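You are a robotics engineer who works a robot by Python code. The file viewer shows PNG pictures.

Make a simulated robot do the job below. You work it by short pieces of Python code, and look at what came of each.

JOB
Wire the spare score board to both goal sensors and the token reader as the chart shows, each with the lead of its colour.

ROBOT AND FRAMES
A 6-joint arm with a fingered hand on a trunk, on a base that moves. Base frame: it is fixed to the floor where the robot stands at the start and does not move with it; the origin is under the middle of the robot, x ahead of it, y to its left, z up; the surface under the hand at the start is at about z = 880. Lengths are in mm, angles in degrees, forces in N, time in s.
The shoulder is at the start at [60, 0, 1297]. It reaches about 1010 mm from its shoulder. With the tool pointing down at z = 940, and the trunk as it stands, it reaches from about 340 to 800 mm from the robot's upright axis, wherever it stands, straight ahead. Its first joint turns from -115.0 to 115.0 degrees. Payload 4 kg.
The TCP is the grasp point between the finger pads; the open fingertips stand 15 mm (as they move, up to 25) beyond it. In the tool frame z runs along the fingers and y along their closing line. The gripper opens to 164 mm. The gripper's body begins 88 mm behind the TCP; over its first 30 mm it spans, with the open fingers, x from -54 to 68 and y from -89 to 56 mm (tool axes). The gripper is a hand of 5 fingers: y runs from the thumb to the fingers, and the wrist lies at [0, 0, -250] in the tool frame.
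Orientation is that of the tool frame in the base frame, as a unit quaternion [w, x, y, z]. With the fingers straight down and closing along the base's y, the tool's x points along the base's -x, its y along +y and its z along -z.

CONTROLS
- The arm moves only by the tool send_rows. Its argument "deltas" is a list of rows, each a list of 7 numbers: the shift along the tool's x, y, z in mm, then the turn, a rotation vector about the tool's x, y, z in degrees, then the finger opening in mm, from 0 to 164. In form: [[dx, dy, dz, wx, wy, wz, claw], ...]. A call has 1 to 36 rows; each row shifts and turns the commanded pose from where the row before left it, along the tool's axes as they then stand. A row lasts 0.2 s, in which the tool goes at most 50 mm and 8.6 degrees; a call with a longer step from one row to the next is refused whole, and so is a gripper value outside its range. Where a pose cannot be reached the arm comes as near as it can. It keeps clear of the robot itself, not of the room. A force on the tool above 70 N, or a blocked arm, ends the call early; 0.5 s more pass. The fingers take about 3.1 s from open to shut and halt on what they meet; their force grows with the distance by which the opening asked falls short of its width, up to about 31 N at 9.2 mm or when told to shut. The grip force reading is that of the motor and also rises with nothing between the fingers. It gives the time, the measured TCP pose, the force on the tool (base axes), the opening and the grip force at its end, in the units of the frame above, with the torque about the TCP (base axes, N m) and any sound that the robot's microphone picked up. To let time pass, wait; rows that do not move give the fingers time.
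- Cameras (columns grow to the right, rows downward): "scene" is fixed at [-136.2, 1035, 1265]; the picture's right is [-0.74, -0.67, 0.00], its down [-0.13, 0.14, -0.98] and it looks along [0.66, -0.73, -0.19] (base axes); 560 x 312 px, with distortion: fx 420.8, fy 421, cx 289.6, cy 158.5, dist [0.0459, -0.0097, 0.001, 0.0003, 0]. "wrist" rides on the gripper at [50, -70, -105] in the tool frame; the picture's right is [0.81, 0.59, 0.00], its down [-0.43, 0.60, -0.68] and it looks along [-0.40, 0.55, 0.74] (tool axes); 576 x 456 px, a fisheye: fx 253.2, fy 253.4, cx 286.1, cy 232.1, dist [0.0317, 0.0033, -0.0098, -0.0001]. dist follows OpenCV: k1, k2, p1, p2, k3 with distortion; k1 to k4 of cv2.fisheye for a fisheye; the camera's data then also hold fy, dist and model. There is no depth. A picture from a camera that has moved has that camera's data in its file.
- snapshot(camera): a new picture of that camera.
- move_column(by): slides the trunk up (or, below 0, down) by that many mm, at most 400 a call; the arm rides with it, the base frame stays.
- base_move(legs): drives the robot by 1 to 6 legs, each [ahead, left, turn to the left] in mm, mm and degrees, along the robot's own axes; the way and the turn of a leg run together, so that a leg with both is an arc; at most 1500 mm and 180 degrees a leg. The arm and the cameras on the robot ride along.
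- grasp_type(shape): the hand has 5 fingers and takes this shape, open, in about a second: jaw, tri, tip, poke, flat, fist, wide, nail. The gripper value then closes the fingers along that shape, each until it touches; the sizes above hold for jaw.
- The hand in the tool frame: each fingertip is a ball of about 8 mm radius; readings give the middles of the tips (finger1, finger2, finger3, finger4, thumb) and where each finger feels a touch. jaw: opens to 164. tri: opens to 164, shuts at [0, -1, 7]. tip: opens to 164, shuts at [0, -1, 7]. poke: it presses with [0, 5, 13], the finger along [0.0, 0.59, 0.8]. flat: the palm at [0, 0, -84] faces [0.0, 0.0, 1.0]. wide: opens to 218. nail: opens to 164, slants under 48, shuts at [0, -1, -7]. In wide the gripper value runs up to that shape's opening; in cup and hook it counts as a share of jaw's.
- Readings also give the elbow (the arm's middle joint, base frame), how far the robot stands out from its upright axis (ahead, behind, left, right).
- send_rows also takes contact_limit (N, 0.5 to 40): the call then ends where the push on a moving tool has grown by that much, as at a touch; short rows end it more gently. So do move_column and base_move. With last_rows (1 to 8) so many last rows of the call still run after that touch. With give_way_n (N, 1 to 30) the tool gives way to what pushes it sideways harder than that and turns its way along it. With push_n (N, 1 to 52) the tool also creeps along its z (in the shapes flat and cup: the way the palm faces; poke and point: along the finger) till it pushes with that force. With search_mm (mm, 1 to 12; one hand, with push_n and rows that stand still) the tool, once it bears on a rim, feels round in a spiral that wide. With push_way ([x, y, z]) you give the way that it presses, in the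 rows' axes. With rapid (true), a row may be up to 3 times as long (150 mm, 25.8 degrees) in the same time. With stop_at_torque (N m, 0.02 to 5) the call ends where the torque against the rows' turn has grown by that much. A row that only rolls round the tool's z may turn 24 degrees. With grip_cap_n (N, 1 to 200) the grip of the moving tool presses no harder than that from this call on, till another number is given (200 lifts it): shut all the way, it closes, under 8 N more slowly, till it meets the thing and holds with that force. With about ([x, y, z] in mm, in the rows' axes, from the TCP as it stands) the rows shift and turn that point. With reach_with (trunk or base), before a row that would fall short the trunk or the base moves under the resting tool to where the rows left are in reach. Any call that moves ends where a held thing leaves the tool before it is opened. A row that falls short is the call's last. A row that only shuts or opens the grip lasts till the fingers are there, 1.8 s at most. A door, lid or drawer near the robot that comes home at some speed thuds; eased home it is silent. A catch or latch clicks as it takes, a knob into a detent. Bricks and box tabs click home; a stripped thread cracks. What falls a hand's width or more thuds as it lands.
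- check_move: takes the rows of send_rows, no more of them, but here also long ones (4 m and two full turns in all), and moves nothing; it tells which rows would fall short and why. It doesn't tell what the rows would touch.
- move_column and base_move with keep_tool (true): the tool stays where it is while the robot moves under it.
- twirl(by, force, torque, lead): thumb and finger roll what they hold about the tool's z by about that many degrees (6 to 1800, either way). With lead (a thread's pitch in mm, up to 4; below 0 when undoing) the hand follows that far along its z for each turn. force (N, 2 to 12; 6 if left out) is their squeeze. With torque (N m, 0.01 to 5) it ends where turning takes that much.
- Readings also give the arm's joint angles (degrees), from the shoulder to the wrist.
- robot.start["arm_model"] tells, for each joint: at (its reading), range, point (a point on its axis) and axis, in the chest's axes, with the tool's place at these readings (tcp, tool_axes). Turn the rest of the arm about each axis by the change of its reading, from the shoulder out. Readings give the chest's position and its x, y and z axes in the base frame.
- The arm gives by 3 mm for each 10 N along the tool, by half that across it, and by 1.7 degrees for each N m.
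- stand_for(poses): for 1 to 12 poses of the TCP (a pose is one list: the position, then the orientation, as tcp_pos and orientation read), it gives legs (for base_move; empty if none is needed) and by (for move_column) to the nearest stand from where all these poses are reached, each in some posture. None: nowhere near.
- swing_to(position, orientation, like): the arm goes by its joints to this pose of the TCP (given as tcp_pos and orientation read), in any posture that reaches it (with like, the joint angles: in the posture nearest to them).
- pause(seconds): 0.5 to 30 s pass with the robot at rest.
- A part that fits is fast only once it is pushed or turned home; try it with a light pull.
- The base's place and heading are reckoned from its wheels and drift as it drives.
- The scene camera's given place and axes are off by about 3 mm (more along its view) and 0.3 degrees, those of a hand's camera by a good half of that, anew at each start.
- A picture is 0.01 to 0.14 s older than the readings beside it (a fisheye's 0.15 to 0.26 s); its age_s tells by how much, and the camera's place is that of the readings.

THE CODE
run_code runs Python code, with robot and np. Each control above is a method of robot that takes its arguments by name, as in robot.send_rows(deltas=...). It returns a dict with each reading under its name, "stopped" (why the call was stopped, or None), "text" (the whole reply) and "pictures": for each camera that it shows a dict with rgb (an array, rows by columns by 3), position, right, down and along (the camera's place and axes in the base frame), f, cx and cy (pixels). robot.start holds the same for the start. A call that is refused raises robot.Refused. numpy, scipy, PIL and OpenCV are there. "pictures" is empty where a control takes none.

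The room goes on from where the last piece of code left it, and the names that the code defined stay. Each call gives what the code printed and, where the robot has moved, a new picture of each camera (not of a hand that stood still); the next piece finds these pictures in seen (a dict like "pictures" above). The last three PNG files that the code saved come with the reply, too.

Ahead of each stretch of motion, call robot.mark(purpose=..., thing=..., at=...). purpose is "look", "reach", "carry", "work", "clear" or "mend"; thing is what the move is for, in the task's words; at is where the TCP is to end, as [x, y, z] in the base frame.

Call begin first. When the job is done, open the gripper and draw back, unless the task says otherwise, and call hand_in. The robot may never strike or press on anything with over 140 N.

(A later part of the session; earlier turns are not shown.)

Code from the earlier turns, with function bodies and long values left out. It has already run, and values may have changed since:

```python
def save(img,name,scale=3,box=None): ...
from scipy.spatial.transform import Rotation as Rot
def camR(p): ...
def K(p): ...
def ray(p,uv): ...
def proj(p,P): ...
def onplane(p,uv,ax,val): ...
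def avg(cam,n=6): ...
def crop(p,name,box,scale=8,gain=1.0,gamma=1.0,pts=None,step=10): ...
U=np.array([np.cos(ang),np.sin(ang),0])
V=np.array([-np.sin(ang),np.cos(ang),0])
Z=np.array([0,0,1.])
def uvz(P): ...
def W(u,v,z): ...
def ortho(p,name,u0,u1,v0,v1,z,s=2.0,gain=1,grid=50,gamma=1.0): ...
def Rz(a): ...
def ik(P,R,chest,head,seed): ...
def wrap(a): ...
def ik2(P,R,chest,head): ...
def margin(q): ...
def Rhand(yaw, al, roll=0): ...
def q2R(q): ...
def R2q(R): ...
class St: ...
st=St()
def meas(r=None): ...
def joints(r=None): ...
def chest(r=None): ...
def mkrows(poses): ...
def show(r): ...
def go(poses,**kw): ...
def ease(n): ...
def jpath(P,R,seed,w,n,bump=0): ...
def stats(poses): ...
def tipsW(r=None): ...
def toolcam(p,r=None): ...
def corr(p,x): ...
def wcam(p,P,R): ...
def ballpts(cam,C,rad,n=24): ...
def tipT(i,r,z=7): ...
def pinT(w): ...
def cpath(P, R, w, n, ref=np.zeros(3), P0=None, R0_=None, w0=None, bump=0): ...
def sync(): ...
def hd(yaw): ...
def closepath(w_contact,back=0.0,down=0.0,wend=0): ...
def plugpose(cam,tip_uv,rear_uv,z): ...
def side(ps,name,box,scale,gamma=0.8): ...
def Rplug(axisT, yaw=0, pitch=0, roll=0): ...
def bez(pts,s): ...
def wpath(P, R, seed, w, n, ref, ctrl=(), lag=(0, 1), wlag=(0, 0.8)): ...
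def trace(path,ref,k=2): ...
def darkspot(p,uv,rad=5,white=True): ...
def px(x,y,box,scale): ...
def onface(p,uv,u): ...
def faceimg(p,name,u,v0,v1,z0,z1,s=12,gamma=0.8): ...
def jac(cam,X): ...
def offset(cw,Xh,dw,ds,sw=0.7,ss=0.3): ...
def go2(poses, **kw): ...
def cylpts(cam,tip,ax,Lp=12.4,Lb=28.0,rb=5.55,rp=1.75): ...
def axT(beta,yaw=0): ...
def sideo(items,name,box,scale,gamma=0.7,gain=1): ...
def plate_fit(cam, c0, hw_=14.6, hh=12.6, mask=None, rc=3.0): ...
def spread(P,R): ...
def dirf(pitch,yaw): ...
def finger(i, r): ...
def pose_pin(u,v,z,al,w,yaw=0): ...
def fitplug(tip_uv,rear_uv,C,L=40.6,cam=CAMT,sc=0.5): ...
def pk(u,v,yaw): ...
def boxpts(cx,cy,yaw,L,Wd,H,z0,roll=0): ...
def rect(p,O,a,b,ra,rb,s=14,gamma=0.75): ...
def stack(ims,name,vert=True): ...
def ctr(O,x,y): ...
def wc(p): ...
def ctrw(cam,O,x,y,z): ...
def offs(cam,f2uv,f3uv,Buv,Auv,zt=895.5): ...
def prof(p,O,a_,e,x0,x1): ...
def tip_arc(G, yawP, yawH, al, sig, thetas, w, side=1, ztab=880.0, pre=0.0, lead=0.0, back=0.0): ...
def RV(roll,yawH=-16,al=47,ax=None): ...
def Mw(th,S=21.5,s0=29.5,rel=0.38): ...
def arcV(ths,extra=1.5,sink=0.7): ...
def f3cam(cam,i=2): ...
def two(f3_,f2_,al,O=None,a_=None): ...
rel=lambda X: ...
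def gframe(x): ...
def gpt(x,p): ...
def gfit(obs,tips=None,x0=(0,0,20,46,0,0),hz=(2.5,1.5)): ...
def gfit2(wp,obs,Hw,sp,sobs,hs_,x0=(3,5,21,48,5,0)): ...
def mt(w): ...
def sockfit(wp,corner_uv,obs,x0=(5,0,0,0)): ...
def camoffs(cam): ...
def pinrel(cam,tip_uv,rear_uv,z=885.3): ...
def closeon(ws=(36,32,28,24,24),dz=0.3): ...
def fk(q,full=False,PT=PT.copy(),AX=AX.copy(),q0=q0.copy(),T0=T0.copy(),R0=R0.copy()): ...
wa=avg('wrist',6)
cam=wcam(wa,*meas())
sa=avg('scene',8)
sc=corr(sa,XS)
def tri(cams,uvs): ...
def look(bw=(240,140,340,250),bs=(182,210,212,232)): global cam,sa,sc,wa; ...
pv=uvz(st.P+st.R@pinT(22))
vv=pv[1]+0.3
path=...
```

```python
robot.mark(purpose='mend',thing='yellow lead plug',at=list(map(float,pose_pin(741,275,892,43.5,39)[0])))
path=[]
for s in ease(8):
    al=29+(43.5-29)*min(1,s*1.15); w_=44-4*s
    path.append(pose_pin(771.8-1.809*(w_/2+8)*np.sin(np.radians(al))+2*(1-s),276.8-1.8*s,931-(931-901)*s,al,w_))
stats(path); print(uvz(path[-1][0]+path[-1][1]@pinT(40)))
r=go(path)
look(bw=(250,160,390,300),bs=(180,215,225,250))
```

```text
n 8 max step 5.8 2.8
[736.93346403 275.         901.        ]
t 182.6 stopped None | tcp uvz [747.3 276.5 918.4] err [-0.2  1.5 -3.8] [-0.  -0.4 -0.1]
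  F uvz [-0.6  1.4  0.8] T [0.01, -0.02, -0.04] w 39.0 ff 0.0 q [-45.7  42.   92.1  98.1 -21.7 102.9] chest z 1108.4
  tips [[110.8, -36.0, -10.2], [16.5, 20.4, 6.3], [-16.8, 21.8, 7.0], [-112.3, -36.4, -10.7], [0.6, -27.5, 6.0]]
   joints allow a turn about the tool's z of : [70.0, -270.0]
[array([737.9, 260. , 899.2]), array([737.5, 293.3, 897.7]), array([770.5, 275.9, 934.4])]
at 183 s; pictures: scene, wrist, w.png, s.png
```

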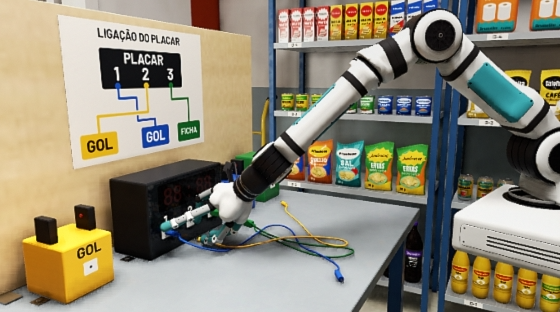

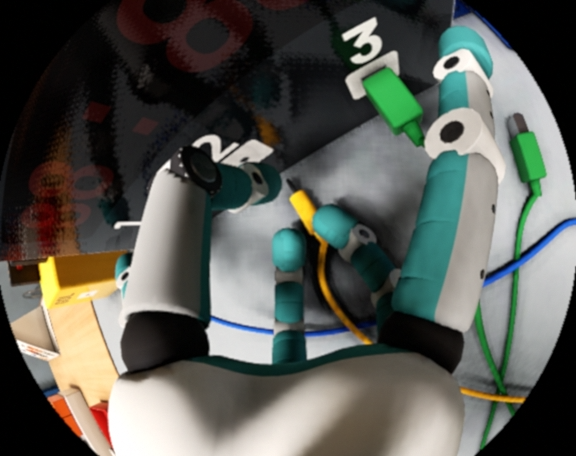

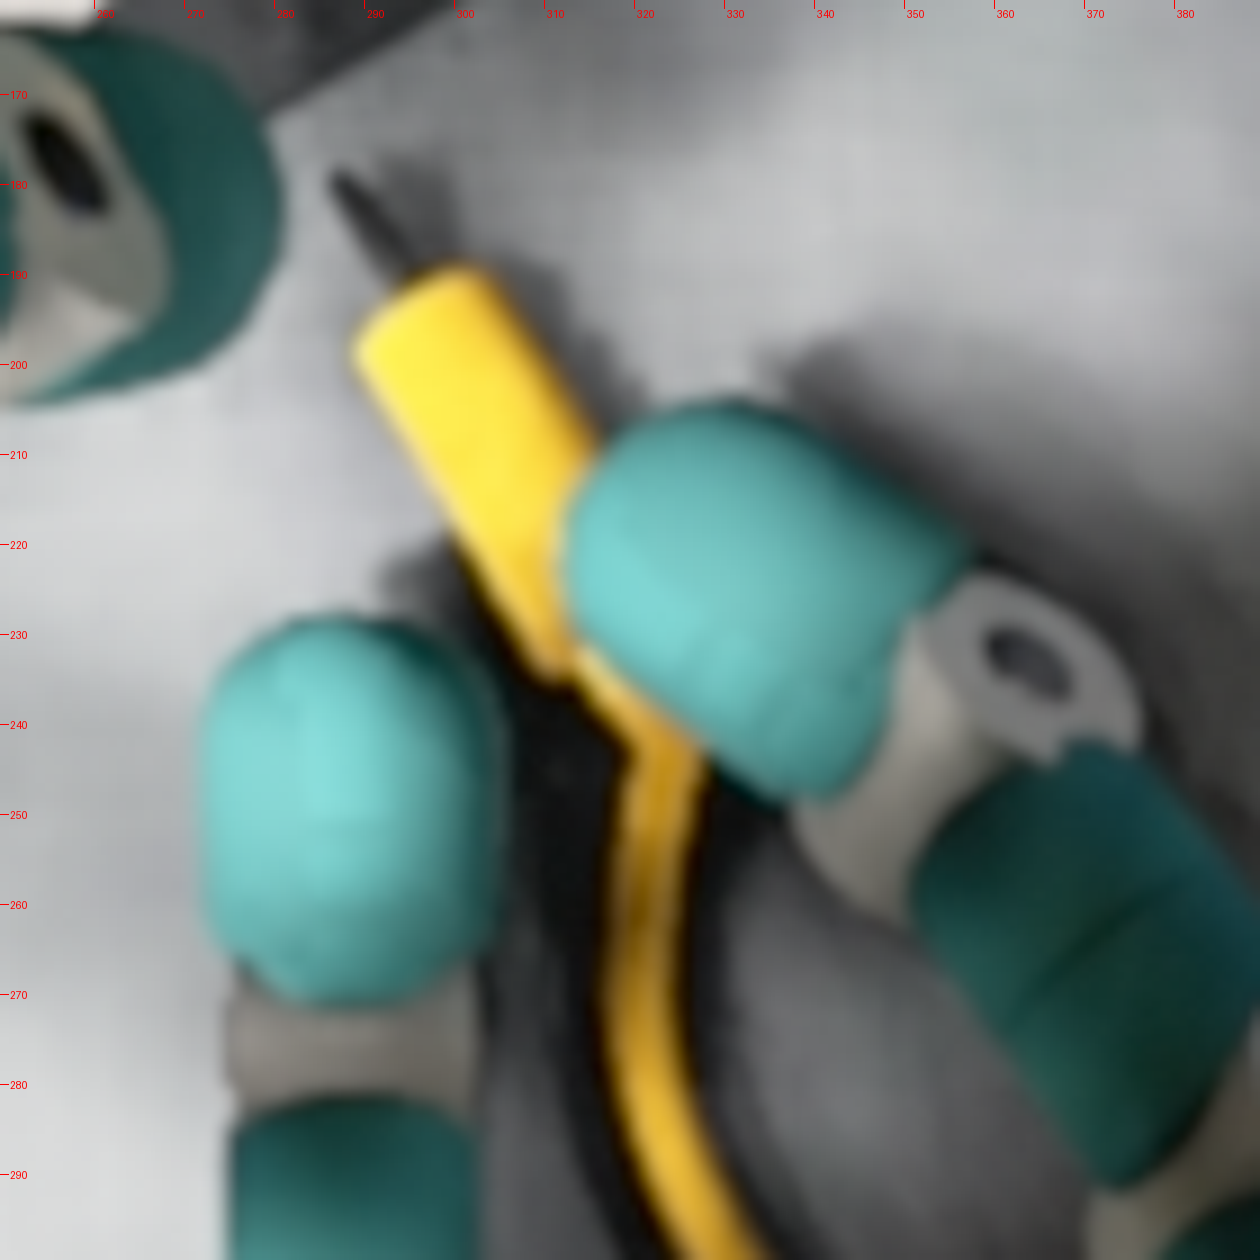

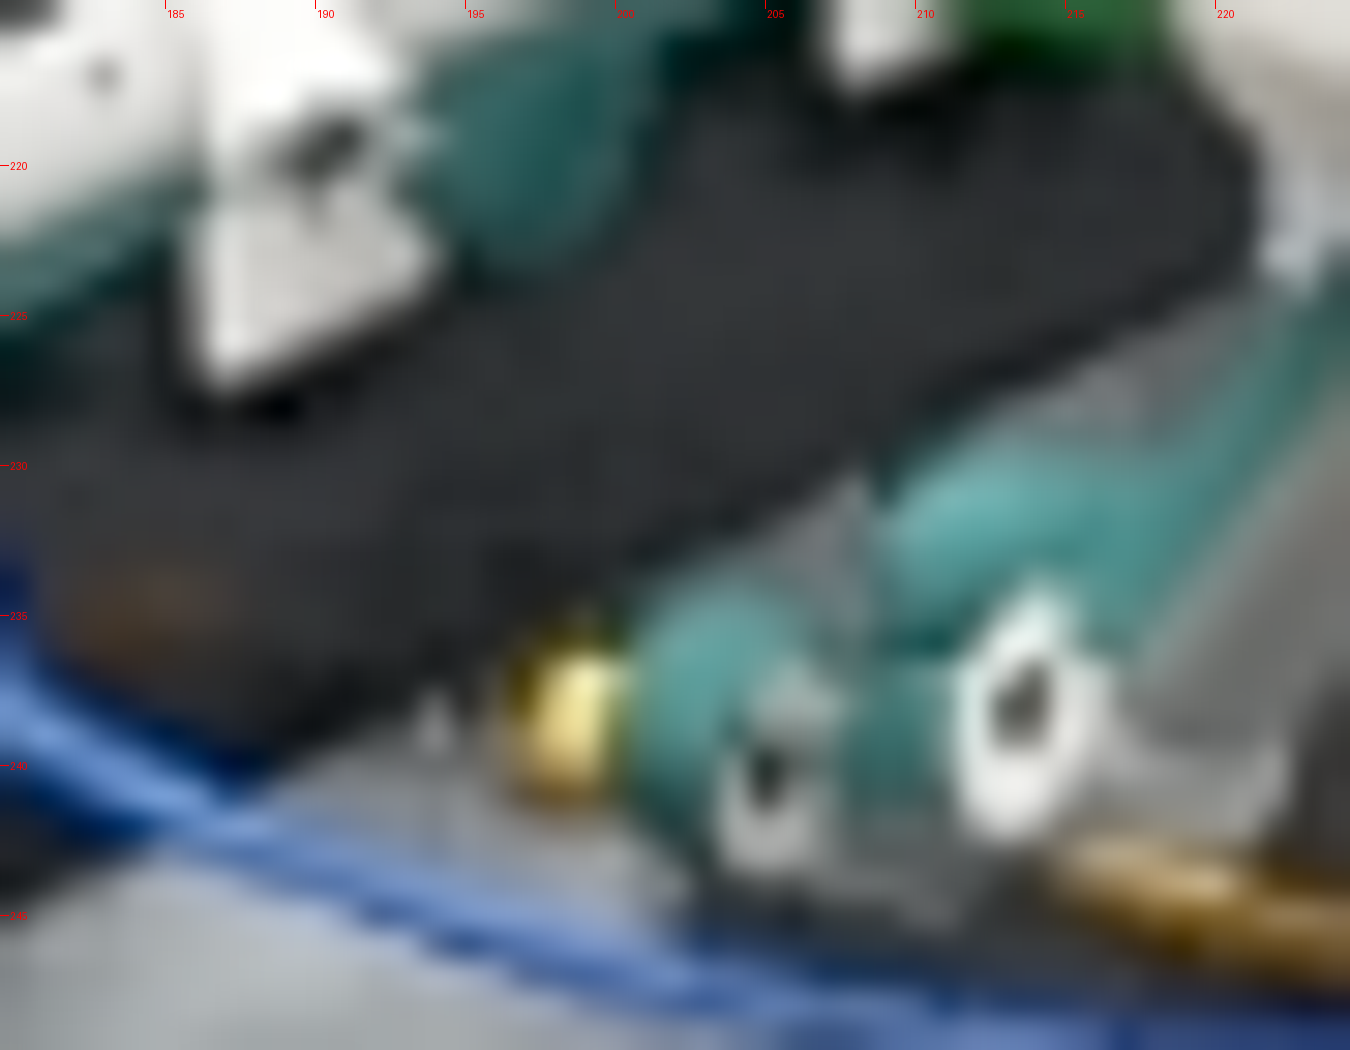

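```python
print(pinrel(cam,(287,179.5),(316,229.5)))
```

```text
tip [778.9 278.6 885.3] rear [739.1 275.2 885.3] yaw 4.9 len 40.0
pinch ahead of rear -2.8 left 0.6 z 897.1
(np.float64(-2.764547162160456), np.float64(0.6067938603128746), np.float64(4.875076996214862))
at 183 s; pictures: none, as the robot has not moved
```

```python
G=st.P+st.R@pinT(st.w); R=st.R
path=[(G+W(du,dv,dz)-R@pinT(w_),R,w_) for du,dv,dz,w_ in [(2,-0.2,-3,40),(3.5,-0.3,-5.5,40),(5.3,-0.2,-7.5,36),(5.8,-0.2,-9.5,36),(5.8,-0.2,-11,36)]]
r=go2(path,contact_limit=2.5,grip_cap_n=6)
look(bw=(250,160,370,280),bs=(180,215,225,250))
```

```text
t 184.6 stopped stopped in row 5: the force on the tool changed by as much as was asked; the commanded pose now lies on the row's line, as far along as the tool got | tcp uvz [753.7 275.8 908.5] err [ 1.6  1.  -1.6] [-0.  -0.4 -0.1]
  F uvz [ 0.7 -0.1  1.5] T [-0.03, 0.01, 0.02] w 36.6 ff 0.1 q [-45.4  43.7  90.8  97.  -21.4 103.8] chest z 1108.4
  tips [[113.5, -36.0, -11.1], [15.1, 19.9, 5.2], [-14.6, 20.3, 5.9], [-111.9, -36.1, -10.3], [0.6, -25.9, 5.4]]
   touch : [None, [14.8, 28.0, 12.4], [-14.9, 28.2, 10.7], None, None]
   joints allow a turn about the tool's z of : [70.0, -270.0]
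   stopped in row 5 : the force on the tool changed by as much as was asked; the commanded pose now lies on the row's line, as far along as the tool got
[array([743.9, 260.7, 890.5]), array([744.2, 290.4, 889.6]), array([775.4, 275.2, 923.7])]
at 185 s; pictures: scene, wrist, w.png, s.png
```

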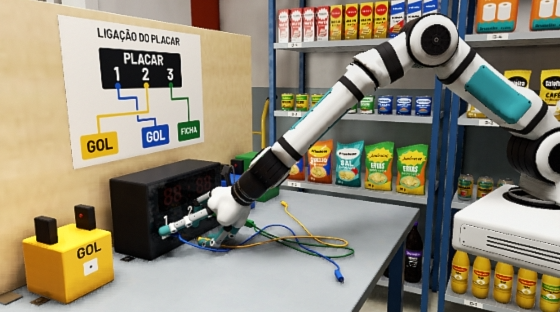

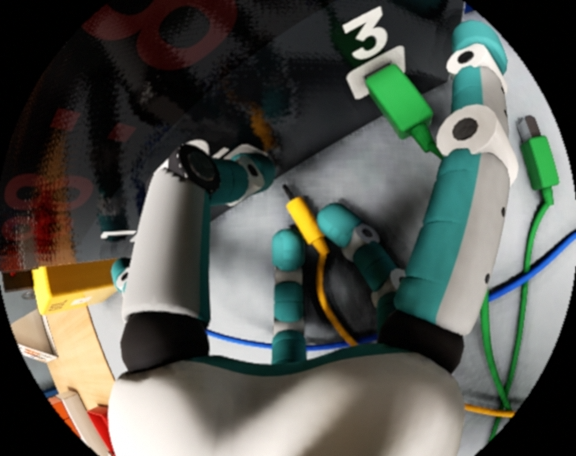

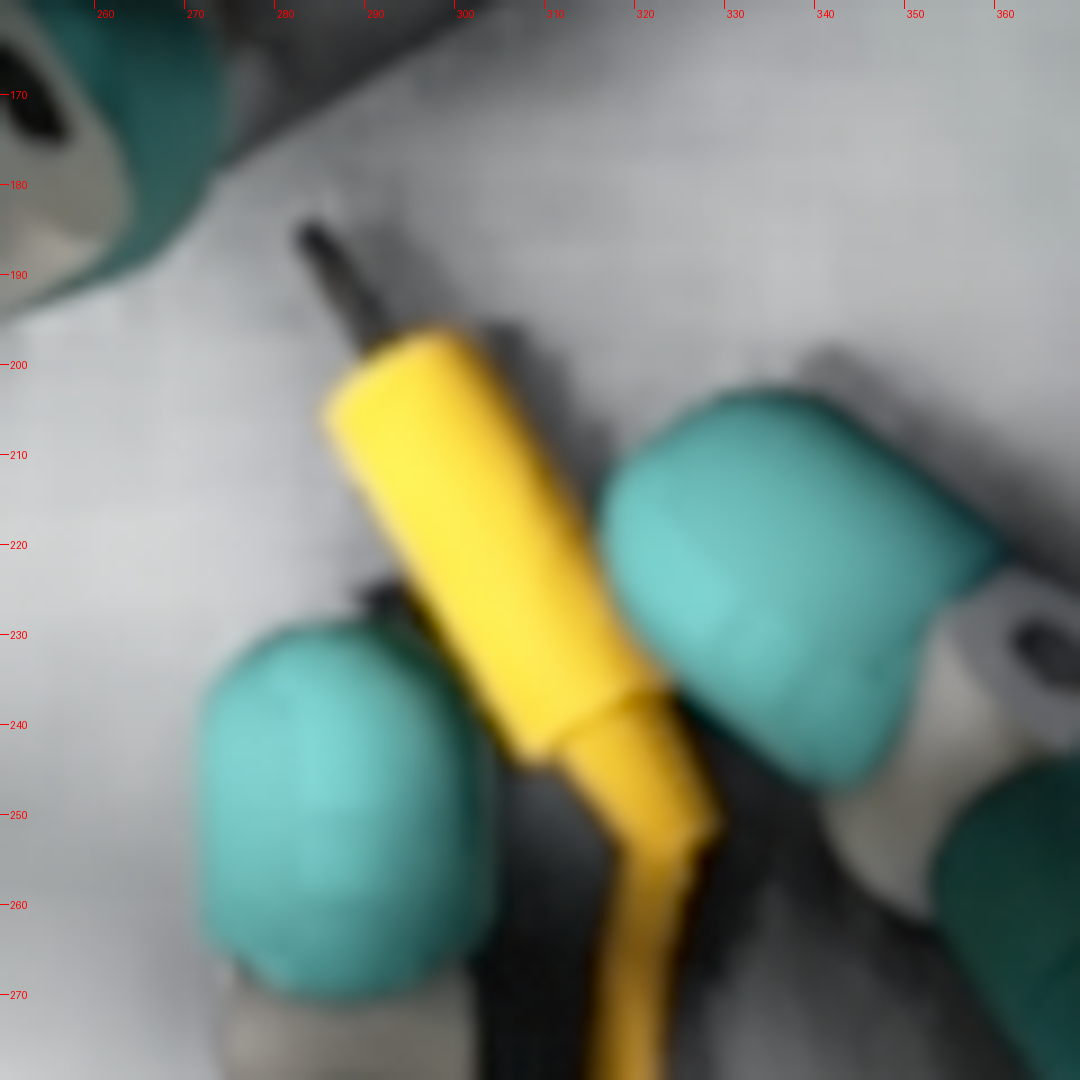

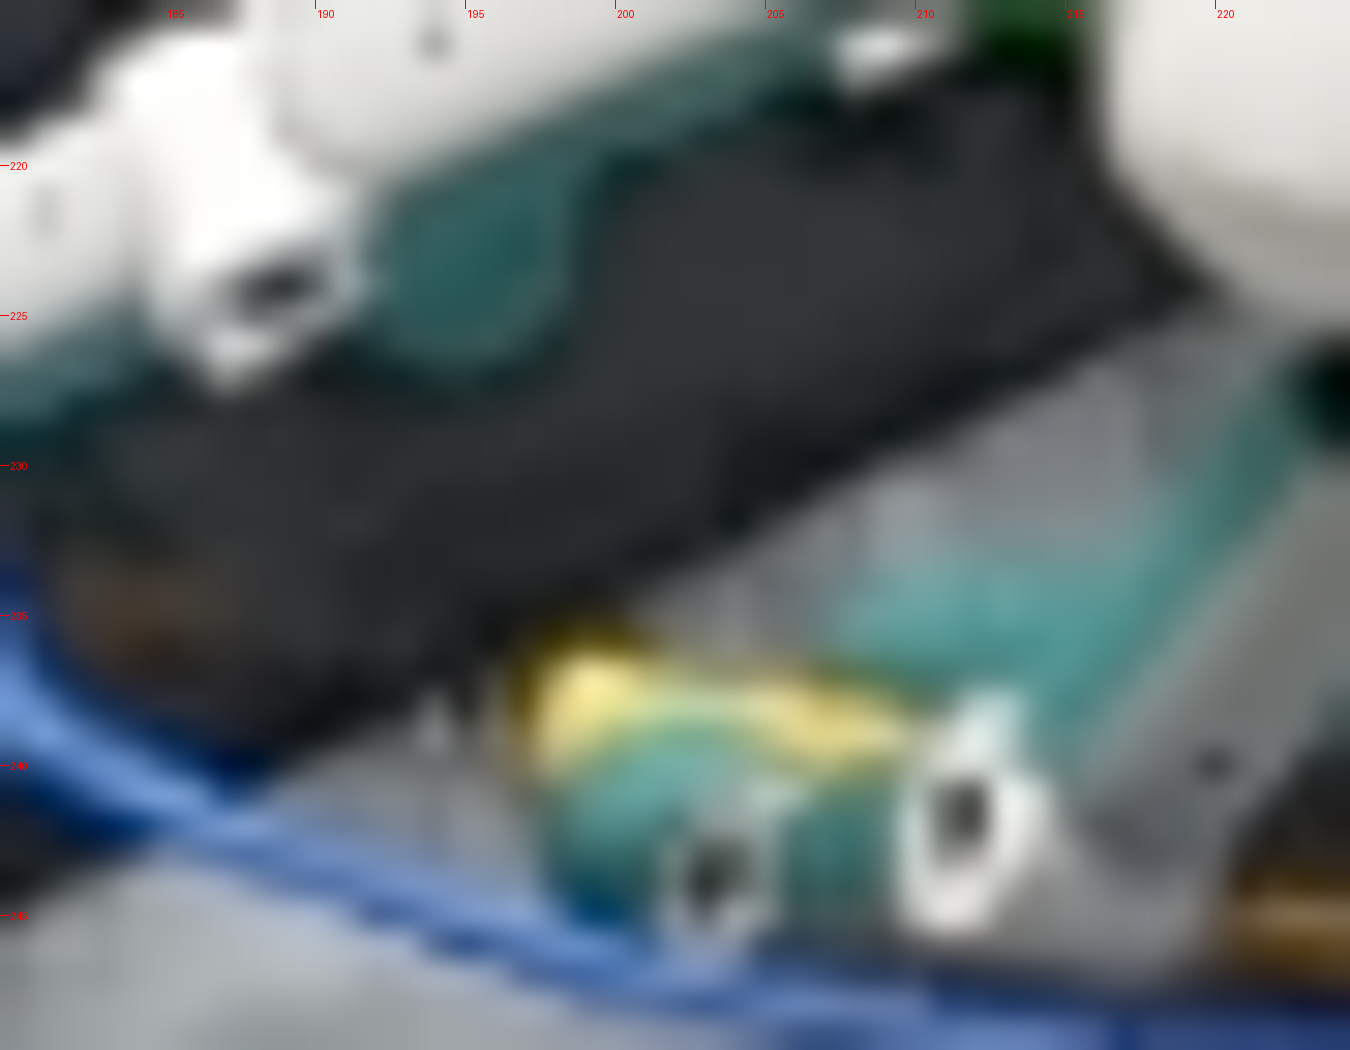

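```python
r=closeon(ws=(31,26,22,22),dz=-0.3)
ok=r['touch'][1] is not None and r['touch'][2] is not None
if ok:
    P,R,w=pose_pin(744.5,276.3,935.5,38.5,22)
    robot.mark(purpose='carry',thing='yellow lead plug to board socket 2',at=list(map(float,P)))
    ref=pinT(22); a0=st.P+st.R@ref; b0=P+R@ref
    rv=Rot.from_matrix(R@st.R.T).as_rotvec(); path=[]
    for s in ease(9):
        rr=Rot.from_rotvec(rv*s).as_matrix()@st.R
        path.append((bez([a0,a0+Z*25-U*2,b0-U*8,b0],s)-rr@ref,rr,22))
    r=go(path)
look()
```

```text
t 185.9 stopped None | tcp uvz [748.6 276.1 904.8] err [ 0.4  1.3 -3.1] [ 0.1 -0.3 -0.2]
  F uvz [-0.8  1.3  3.1] T [0.04, -0.05, -0.05] w 30.5 ff 6.3 q [-45.6  43.7  91.5  95.  -21.4 106.2] chest z 1108.5
  tips [[98.5, -32.0, 1.2], [12.4, 13.7, 3.5], [-12.9, 14.3, 3.6], [-103.3, -34.0, -2.9], [0.4, -18.1, 4.1]]
   touch : [[81.8, -26.9, -17.8], [4.8, 15.5, 4.9], [-6.1, 15.6, 5.8], [-88.9, -28.2, -12.7], None]
   joints allow a turn about the tool's z of : [70.0, -280.0]
t 188.2 stopped None | tcp uvz [750.4 277.9 946.2] err [ 1.8  1.6 -5.7] [0.2 0.3 0.1]
  F uvz [ 0.  -0.2  0.1] T [-0.03, 0.02, 0.02] w 24.6 ff 6.6 q [-46.2  39.5  94.2  87.6 -23.1 112.9] chest z 1108.4
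  tips [[89.3, -28.7, 4.8], [10.9, 12.5, 4.5], [-11.1, 13.4, 4.4], [-99.7, -33.3, 0.3], [-0.1, -13.6, 4.0]]
   touch : [None, [5.2, 13.7, 6.3], [-5.7, 14.1, 6.9], None, None]
   joints allow a turn about the tool's z of : [60.0, -280.0]
[array([746.1, 267.1, 933.6]), array([745.4, 289.1, 933. ]), array([762. , 278. , 954.3])]
at 188 s; pictures: scene, wrist, w.png, s.png
```

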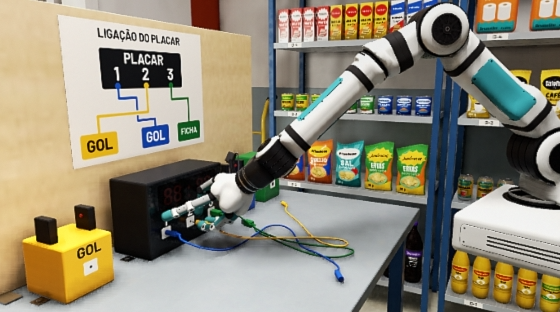

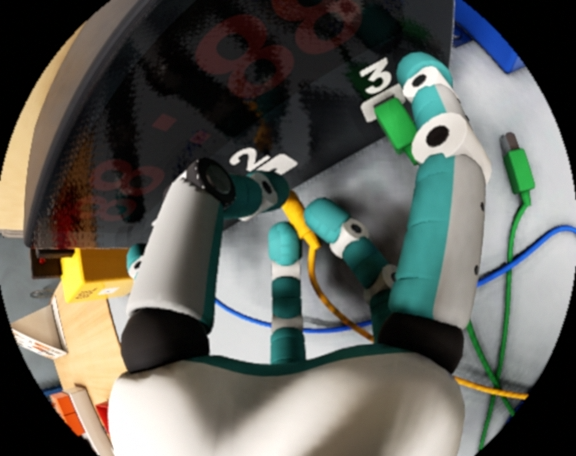

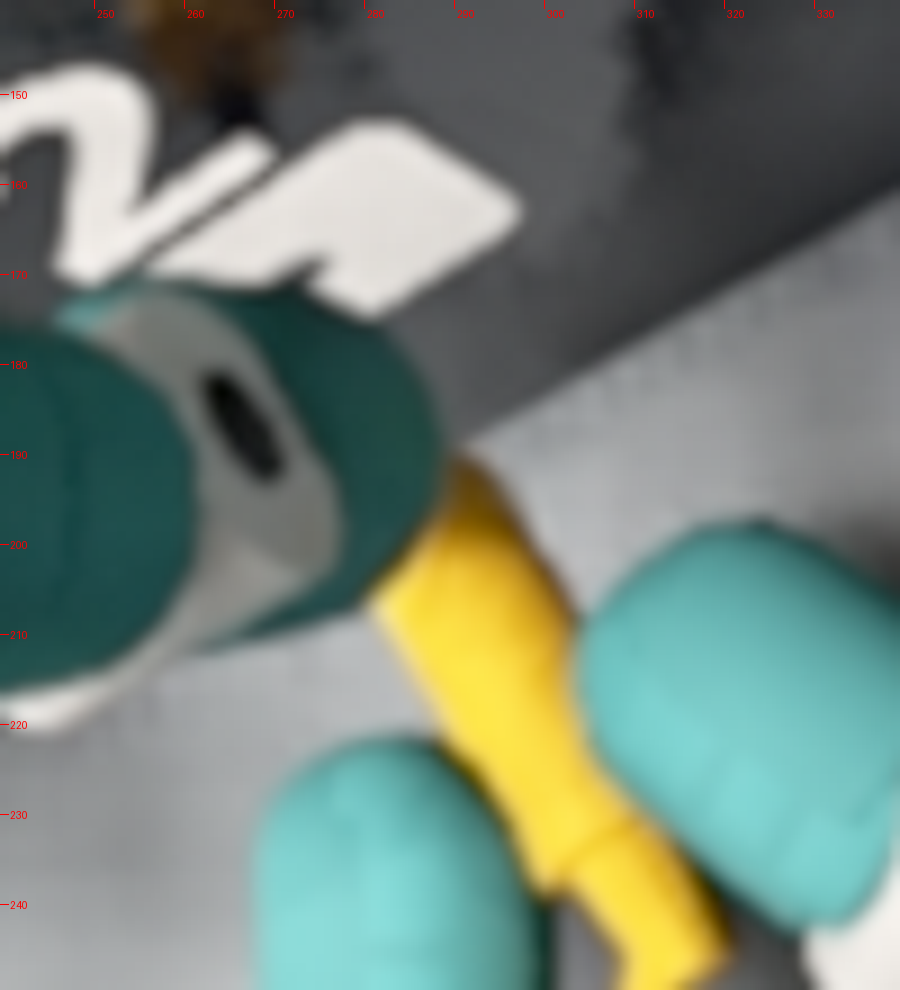

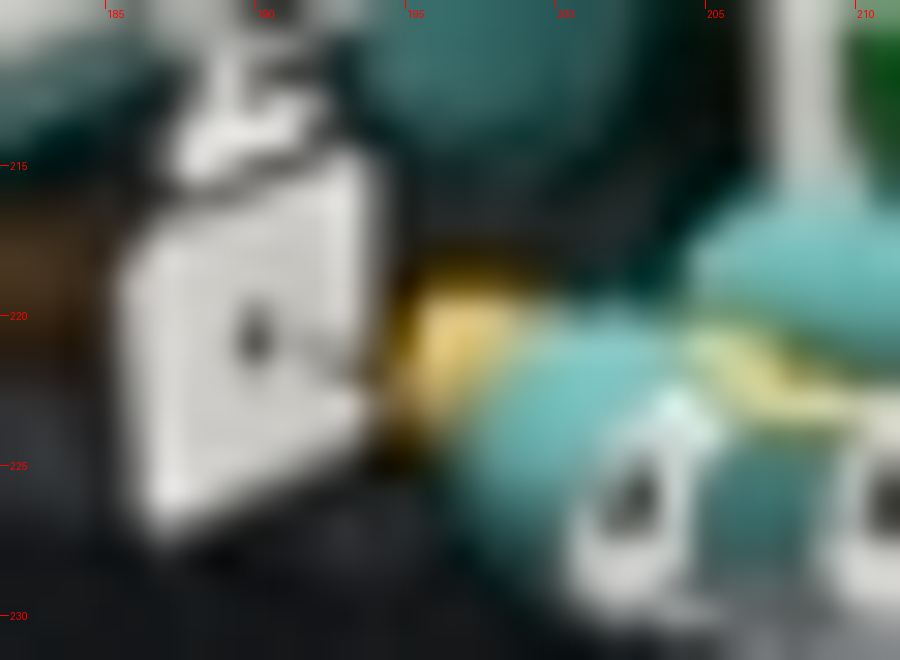

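```python
tT=np.array([-2.,-7,35]); X=st.P+st.R@tT
robot.mark(purpose='work',thing='yellow lead plug into board socket 2',at=list(map(float,st.P+U*12)))
path=[]
for du,dv,al in [(1.5,-0.7,37.3),(3.2,-1.0,36),(5,-1.0,35.2),(6.5,-1.0,35),(8,-1.0,35)]:
    R=Rhand(0,al); path.append((X+W(du,dv,0.2)-R@tT,R,22))
r=go2(path,contact_limit=3)
look()
```

```text
t 189.5 stopped None | tcp uvz [756.3 276.4 943.8] err [ 0.6  1.1 -6.3] [-0.  -0.1  0.2]
  F uvz [-0.8 -0.3 -0.2] T [-0.02, 0.0, 0.01] w 21.6 ff 0.1 q [-46.3  40.7  94.8  75.8 -25.4 124.2] chest z 1108.4
  tips [[113.7, -37.0, -11.0], [10.7, 16.0, 7.0], [-11.3, 15.5, 6.0], [-112.7, -37.1, -10.7], [-0.2, -18.7, 7.4]]
   joints allow a turn about the tool's z of : [50.0, -290.0]
[array([752.9, 265.6, 926.7]), array([752.3, 287.6, 927.6]), array([773. , 276.6, 954.9])]
at 190 s; pictures: scene, wrist, w.png, s.png
```

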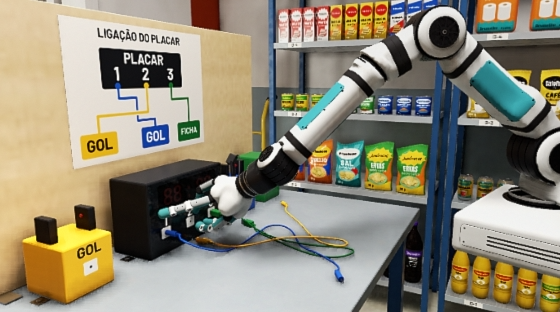

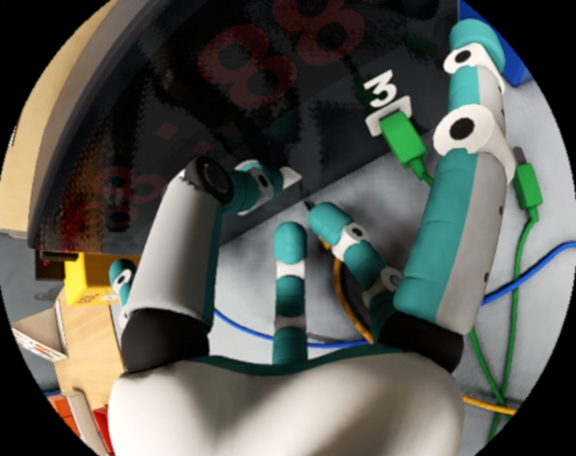

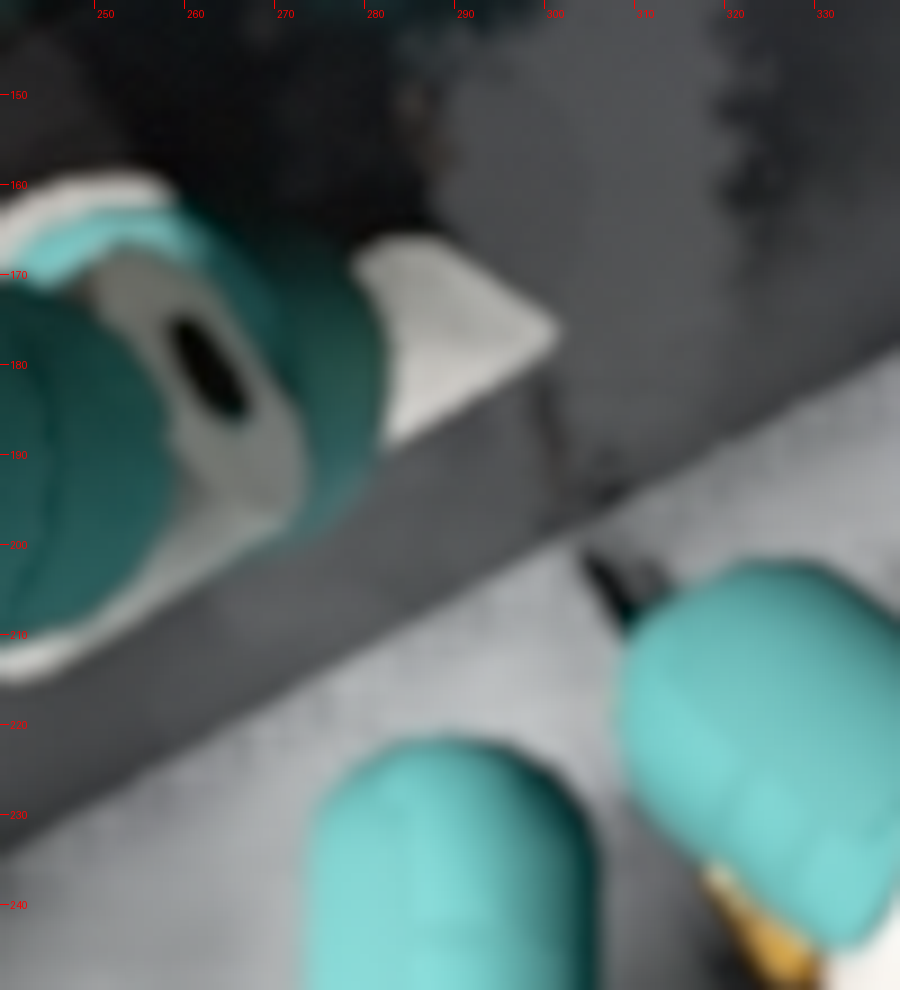

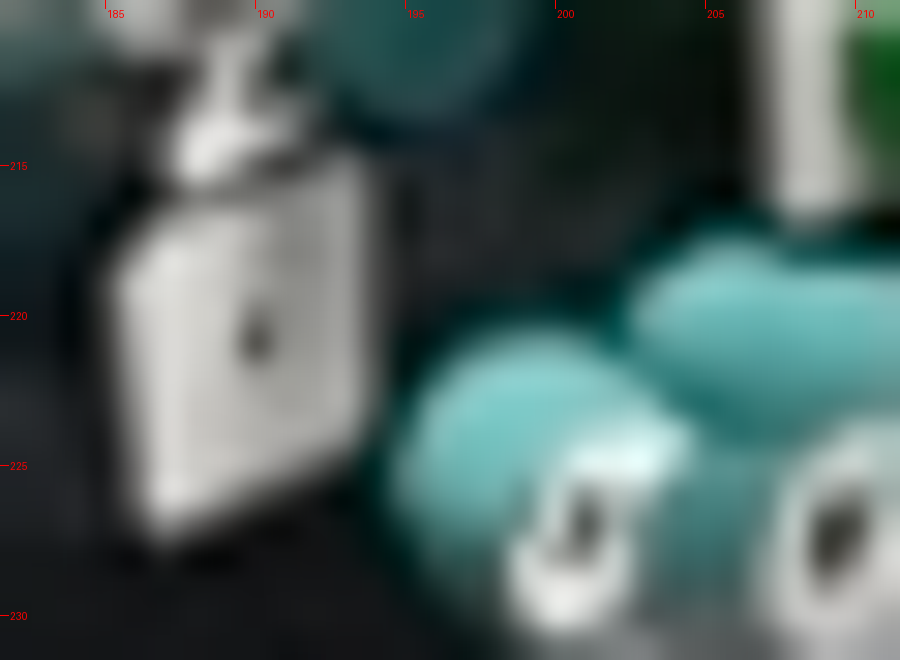

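```python
crop(wa,'w.png',(290,185,380,300),scale=9,gamma=0.65)
crop(sa,'s.png',(180,222,230,252),scale=20,gamma=0.7,step=5)
print(uvz(onplane(cam,[(304.8,201.3),(328,249)],2,885.3)[0]),uvz(onplane(cam,[(304.8,201.3),(328,249)],2,885.3)[1]))
```

```text
[784.33056908 282.63031276 885.3       ] [742.41356404 280.00606356 885.3       ]
at 190 s; pictures: w.png, s.png
```

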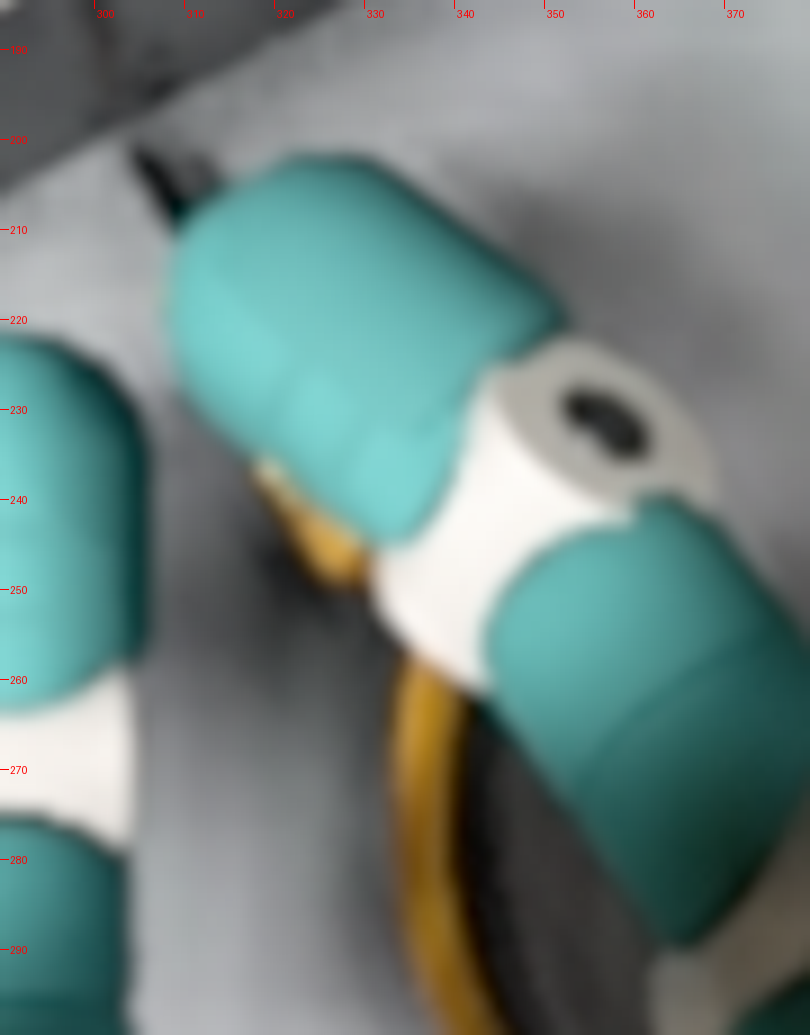

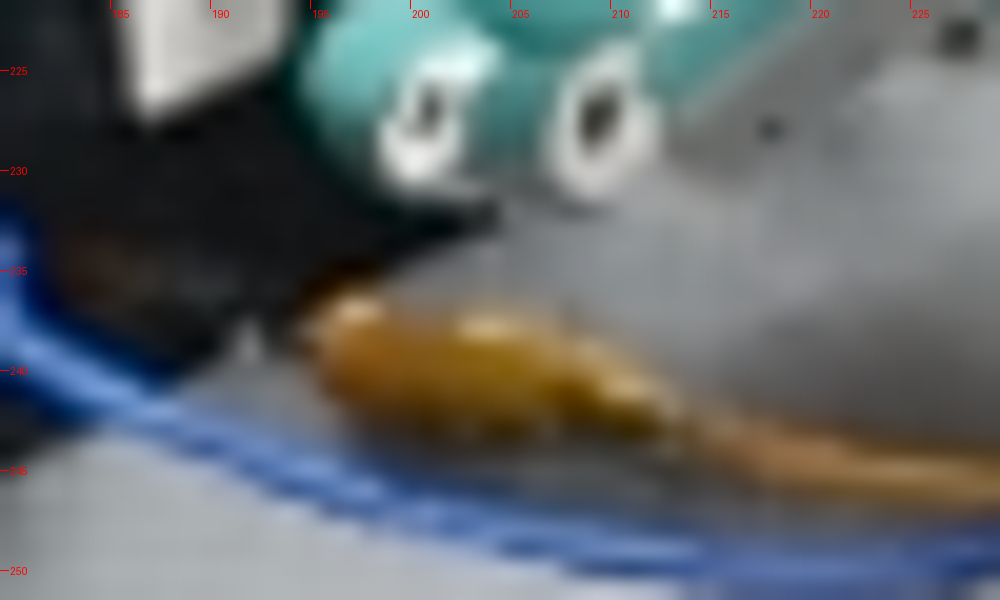

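```python
robot.mark(purpose='mend',thing='yellow lead plug',at=list(map(float,pose_pin(726,278,896,40,22)[0])))
P,R,w=pose_pin(749.5,279.2,903,38,22)
r=go(cpath(P,R,22,5,ref=pinT(22)))
print([uvz(t).round(1) for t in tipsW()])
r=go2([(st.P-Z*k,st.R,22) for k in (3,6,8,10)],contact_limit=1.8)
look(bw=(250,160,370,280),bs=(180,215,225,250))
```

```text
t 191.0 stopped None | tcp uvz [753.2 280.  914.6] err [-0.3  0.8 -4.8] [ 0.2 -0.  -0. ]
  F uvz [0.4 0.4 0.3] T [0.0, 0.0, -0.03] w 21.6 ff 0.1 q [-46.4  43.6  93.1  79.2 -24.  121.8] chest z 1108.4
  tips [[113.7, -37.0, -11.0], [10.7, 16.0, 7.0], [-11.3, 15.5, 6.0], [-112.7, -37.1, -10.7], [-0.2, -18.7, 7.4]]
   joints allow a turn about the tool's z of : [50.0, -290.0]
[array([767.1, 166.2, 950.2]), array([748.8, 269.4, 897.6]), array([748.4, 291.4, 898.7]), array([767.6, 392.6, 950.8]), array([770.5, 280.2, 924.8])]
t 192.2 stopped stopped in row 3: the force on the tool changed by as much as was asked; the commanded pose now lies on the row's line, as far along as the tool got | tcp uvz [753.4 281.7 910.8] err [-0.   2.5  1.4] [0.3 0.  0. ]
  F uvz [0.4 0.1 0.4] T [-0.02, -0.02, -0.02] w 21.8 ff 0.1 q [-46.4  44.   93.   78.7 -24.  122.5] chest z 1108.4
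  tips [[113.7, -37.0, -11.0], [10.5, 15.3, 6.8], [-11.3, 15.5, 6.0], [-112.7, -37.1, -10.7], [-0.2, -18.7, 7.4]]
   joints allow a turn about the tool's z of : [50.0, -290.0]
   stopped in row 3 : the force on the tool changed by as much as was asked; the commanded pose now lies on the row's line, as far along as the tool got
[array([749.4, 271.3, 894.5]), array([748.6, 293.1, 894.9]), array([770.8, 281.9, 921. ])]
at 192 s; pictures: scene, wrist, w.png, s.png
```

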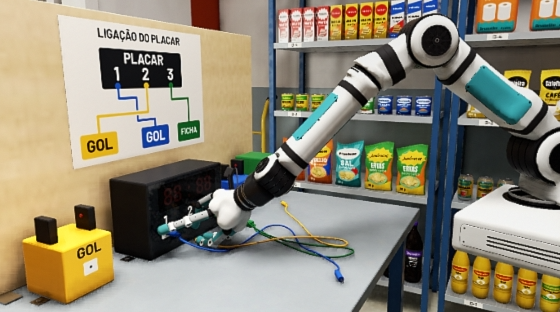

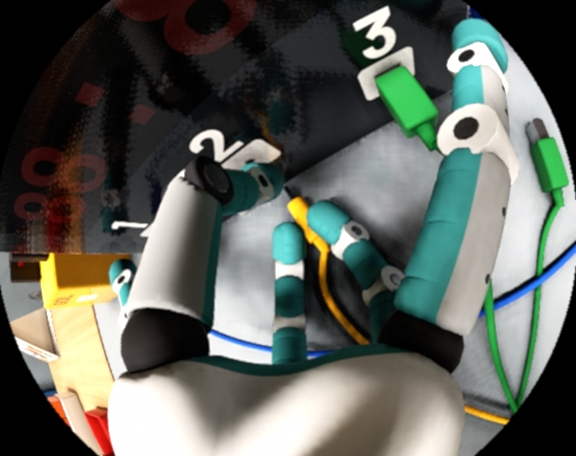

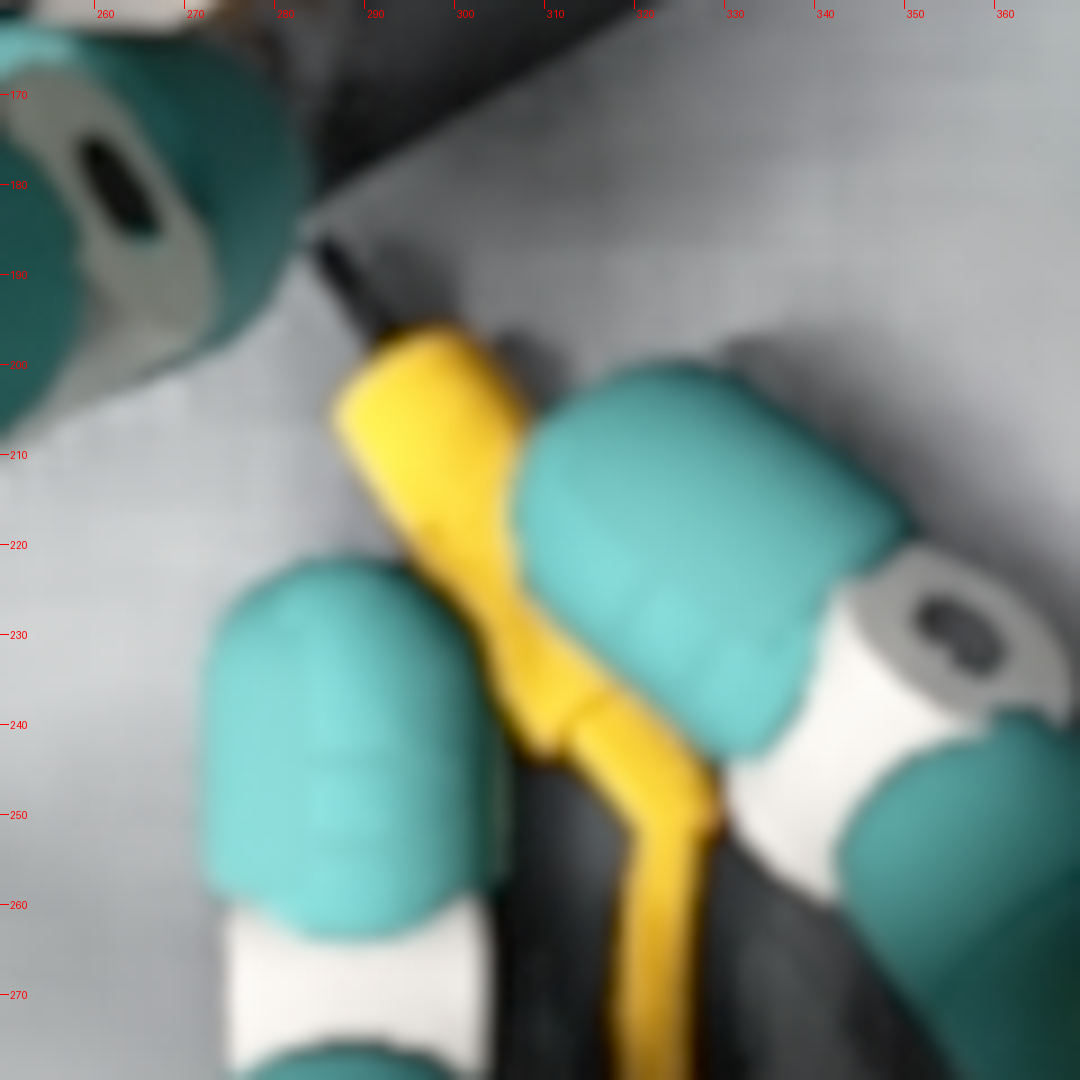

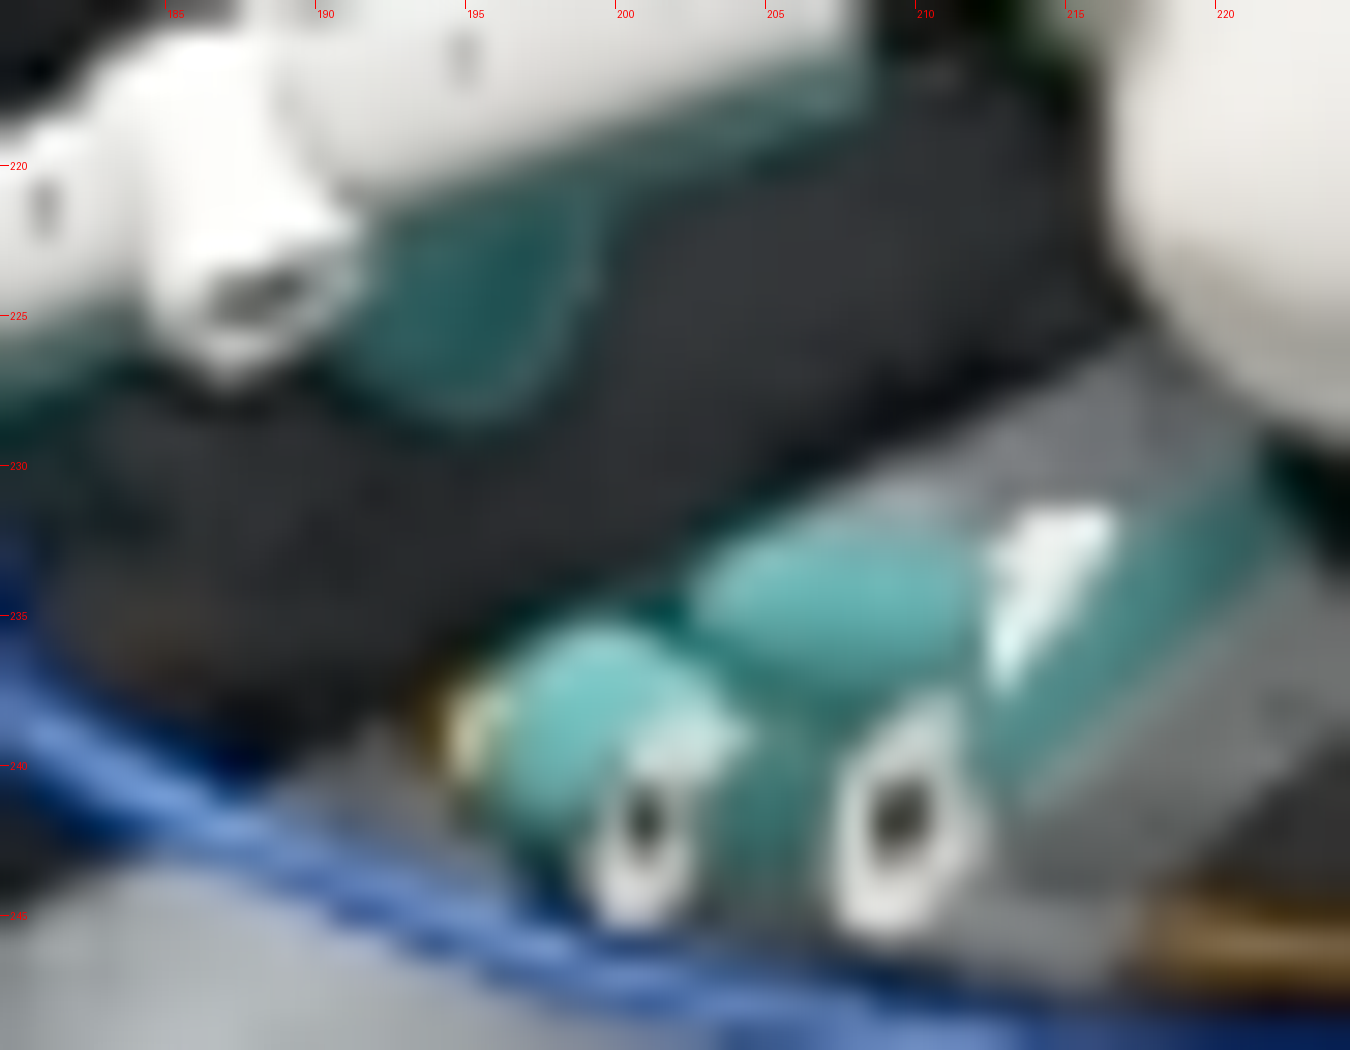

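```python
r=go([(st.P-Z*1.6-V*0.5,st.R,22),(st.P-Z*3.0-V*1.0,st.R,22)])
print([uvz(t).round(1) for t in tipsW()])
if r['touch'][1] is not None and r['touch'][2] is not None:
    G=st.P+st.R@pinT(22)+W(-26,-1,0); R=Rhand(0,42)
    r=go(cpath(G-R@pinT(22),R,22,6,ref=pinT(22)))
look(bw=(250,160,370,280),bs=(180,215,225,250))
```

```text
t 193.1 stopped None | tcp uvz [753.2 280.3 907.3] err [-0.2  2.1 -5.3] [ 0.2 -0.  -0. ]
  F uvz [-0.4 -0.7  1. ] T [-0.01, 0.01, 0.03] w 21.4 ff 0.0 q [-46.3  44.3  93.   78.  -24.1 123.1] chest z 1108.4
  tips [[113.7, -37.0, -11.0], [11.0, 15.0, 7.1], [-11.3, 14.7, 5.2], [-112.7, -37.1, -10.7], [-0.2, -18.7, 7.4]]
   touch : [None, [6.1, 17.9, 7.9], [-5.4, 17.2, 10.8], None, None]
   joints allow a turn about the tool's z of : [50.0, -290.0]
[array([767.2, 166.5, 942.9]), array([749.6, 269.4, 891.1]), array([748.3, 291.7, 892.5]), array([767.7, 392.9, 943.5]), array([770.6, 280.5, 917.5])]
t 194.9 stopped None | tcp uvz [729.1 279.9 908.1] err [ 0.5  2.7 -4.2] [ 0.1 -0.4  0.2]
  F uvz [0.2 0.4 1.1] T [0.0, 0.02, 0.02] w 22.1 ff 0.1 q [-47.1  41.3  96.1  86.8 -22.8 115.3] chest z 1108.4
  tips [[113.7, -37.0, -11.0], [12.1, 15.9, 7.4], [-11.3, 14.7, 5.2], [-112.7, -37.1, -10.7], [-0.2, -18.7, 7.4]]
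   touch : [None, [4.9, 19.5, 7.8], [-5.1, 18.2, 9.5], None, None]
   joints allow a turn about the tool's z of : [60.0, -280.0]
[array([724.1, 267.8, 891.3]), array([723.2, 291.2, 893.6]), array([747.1, 280.1, 917.2])]
at 195 s; pictures: scene, wrist, w.png, s.png
```

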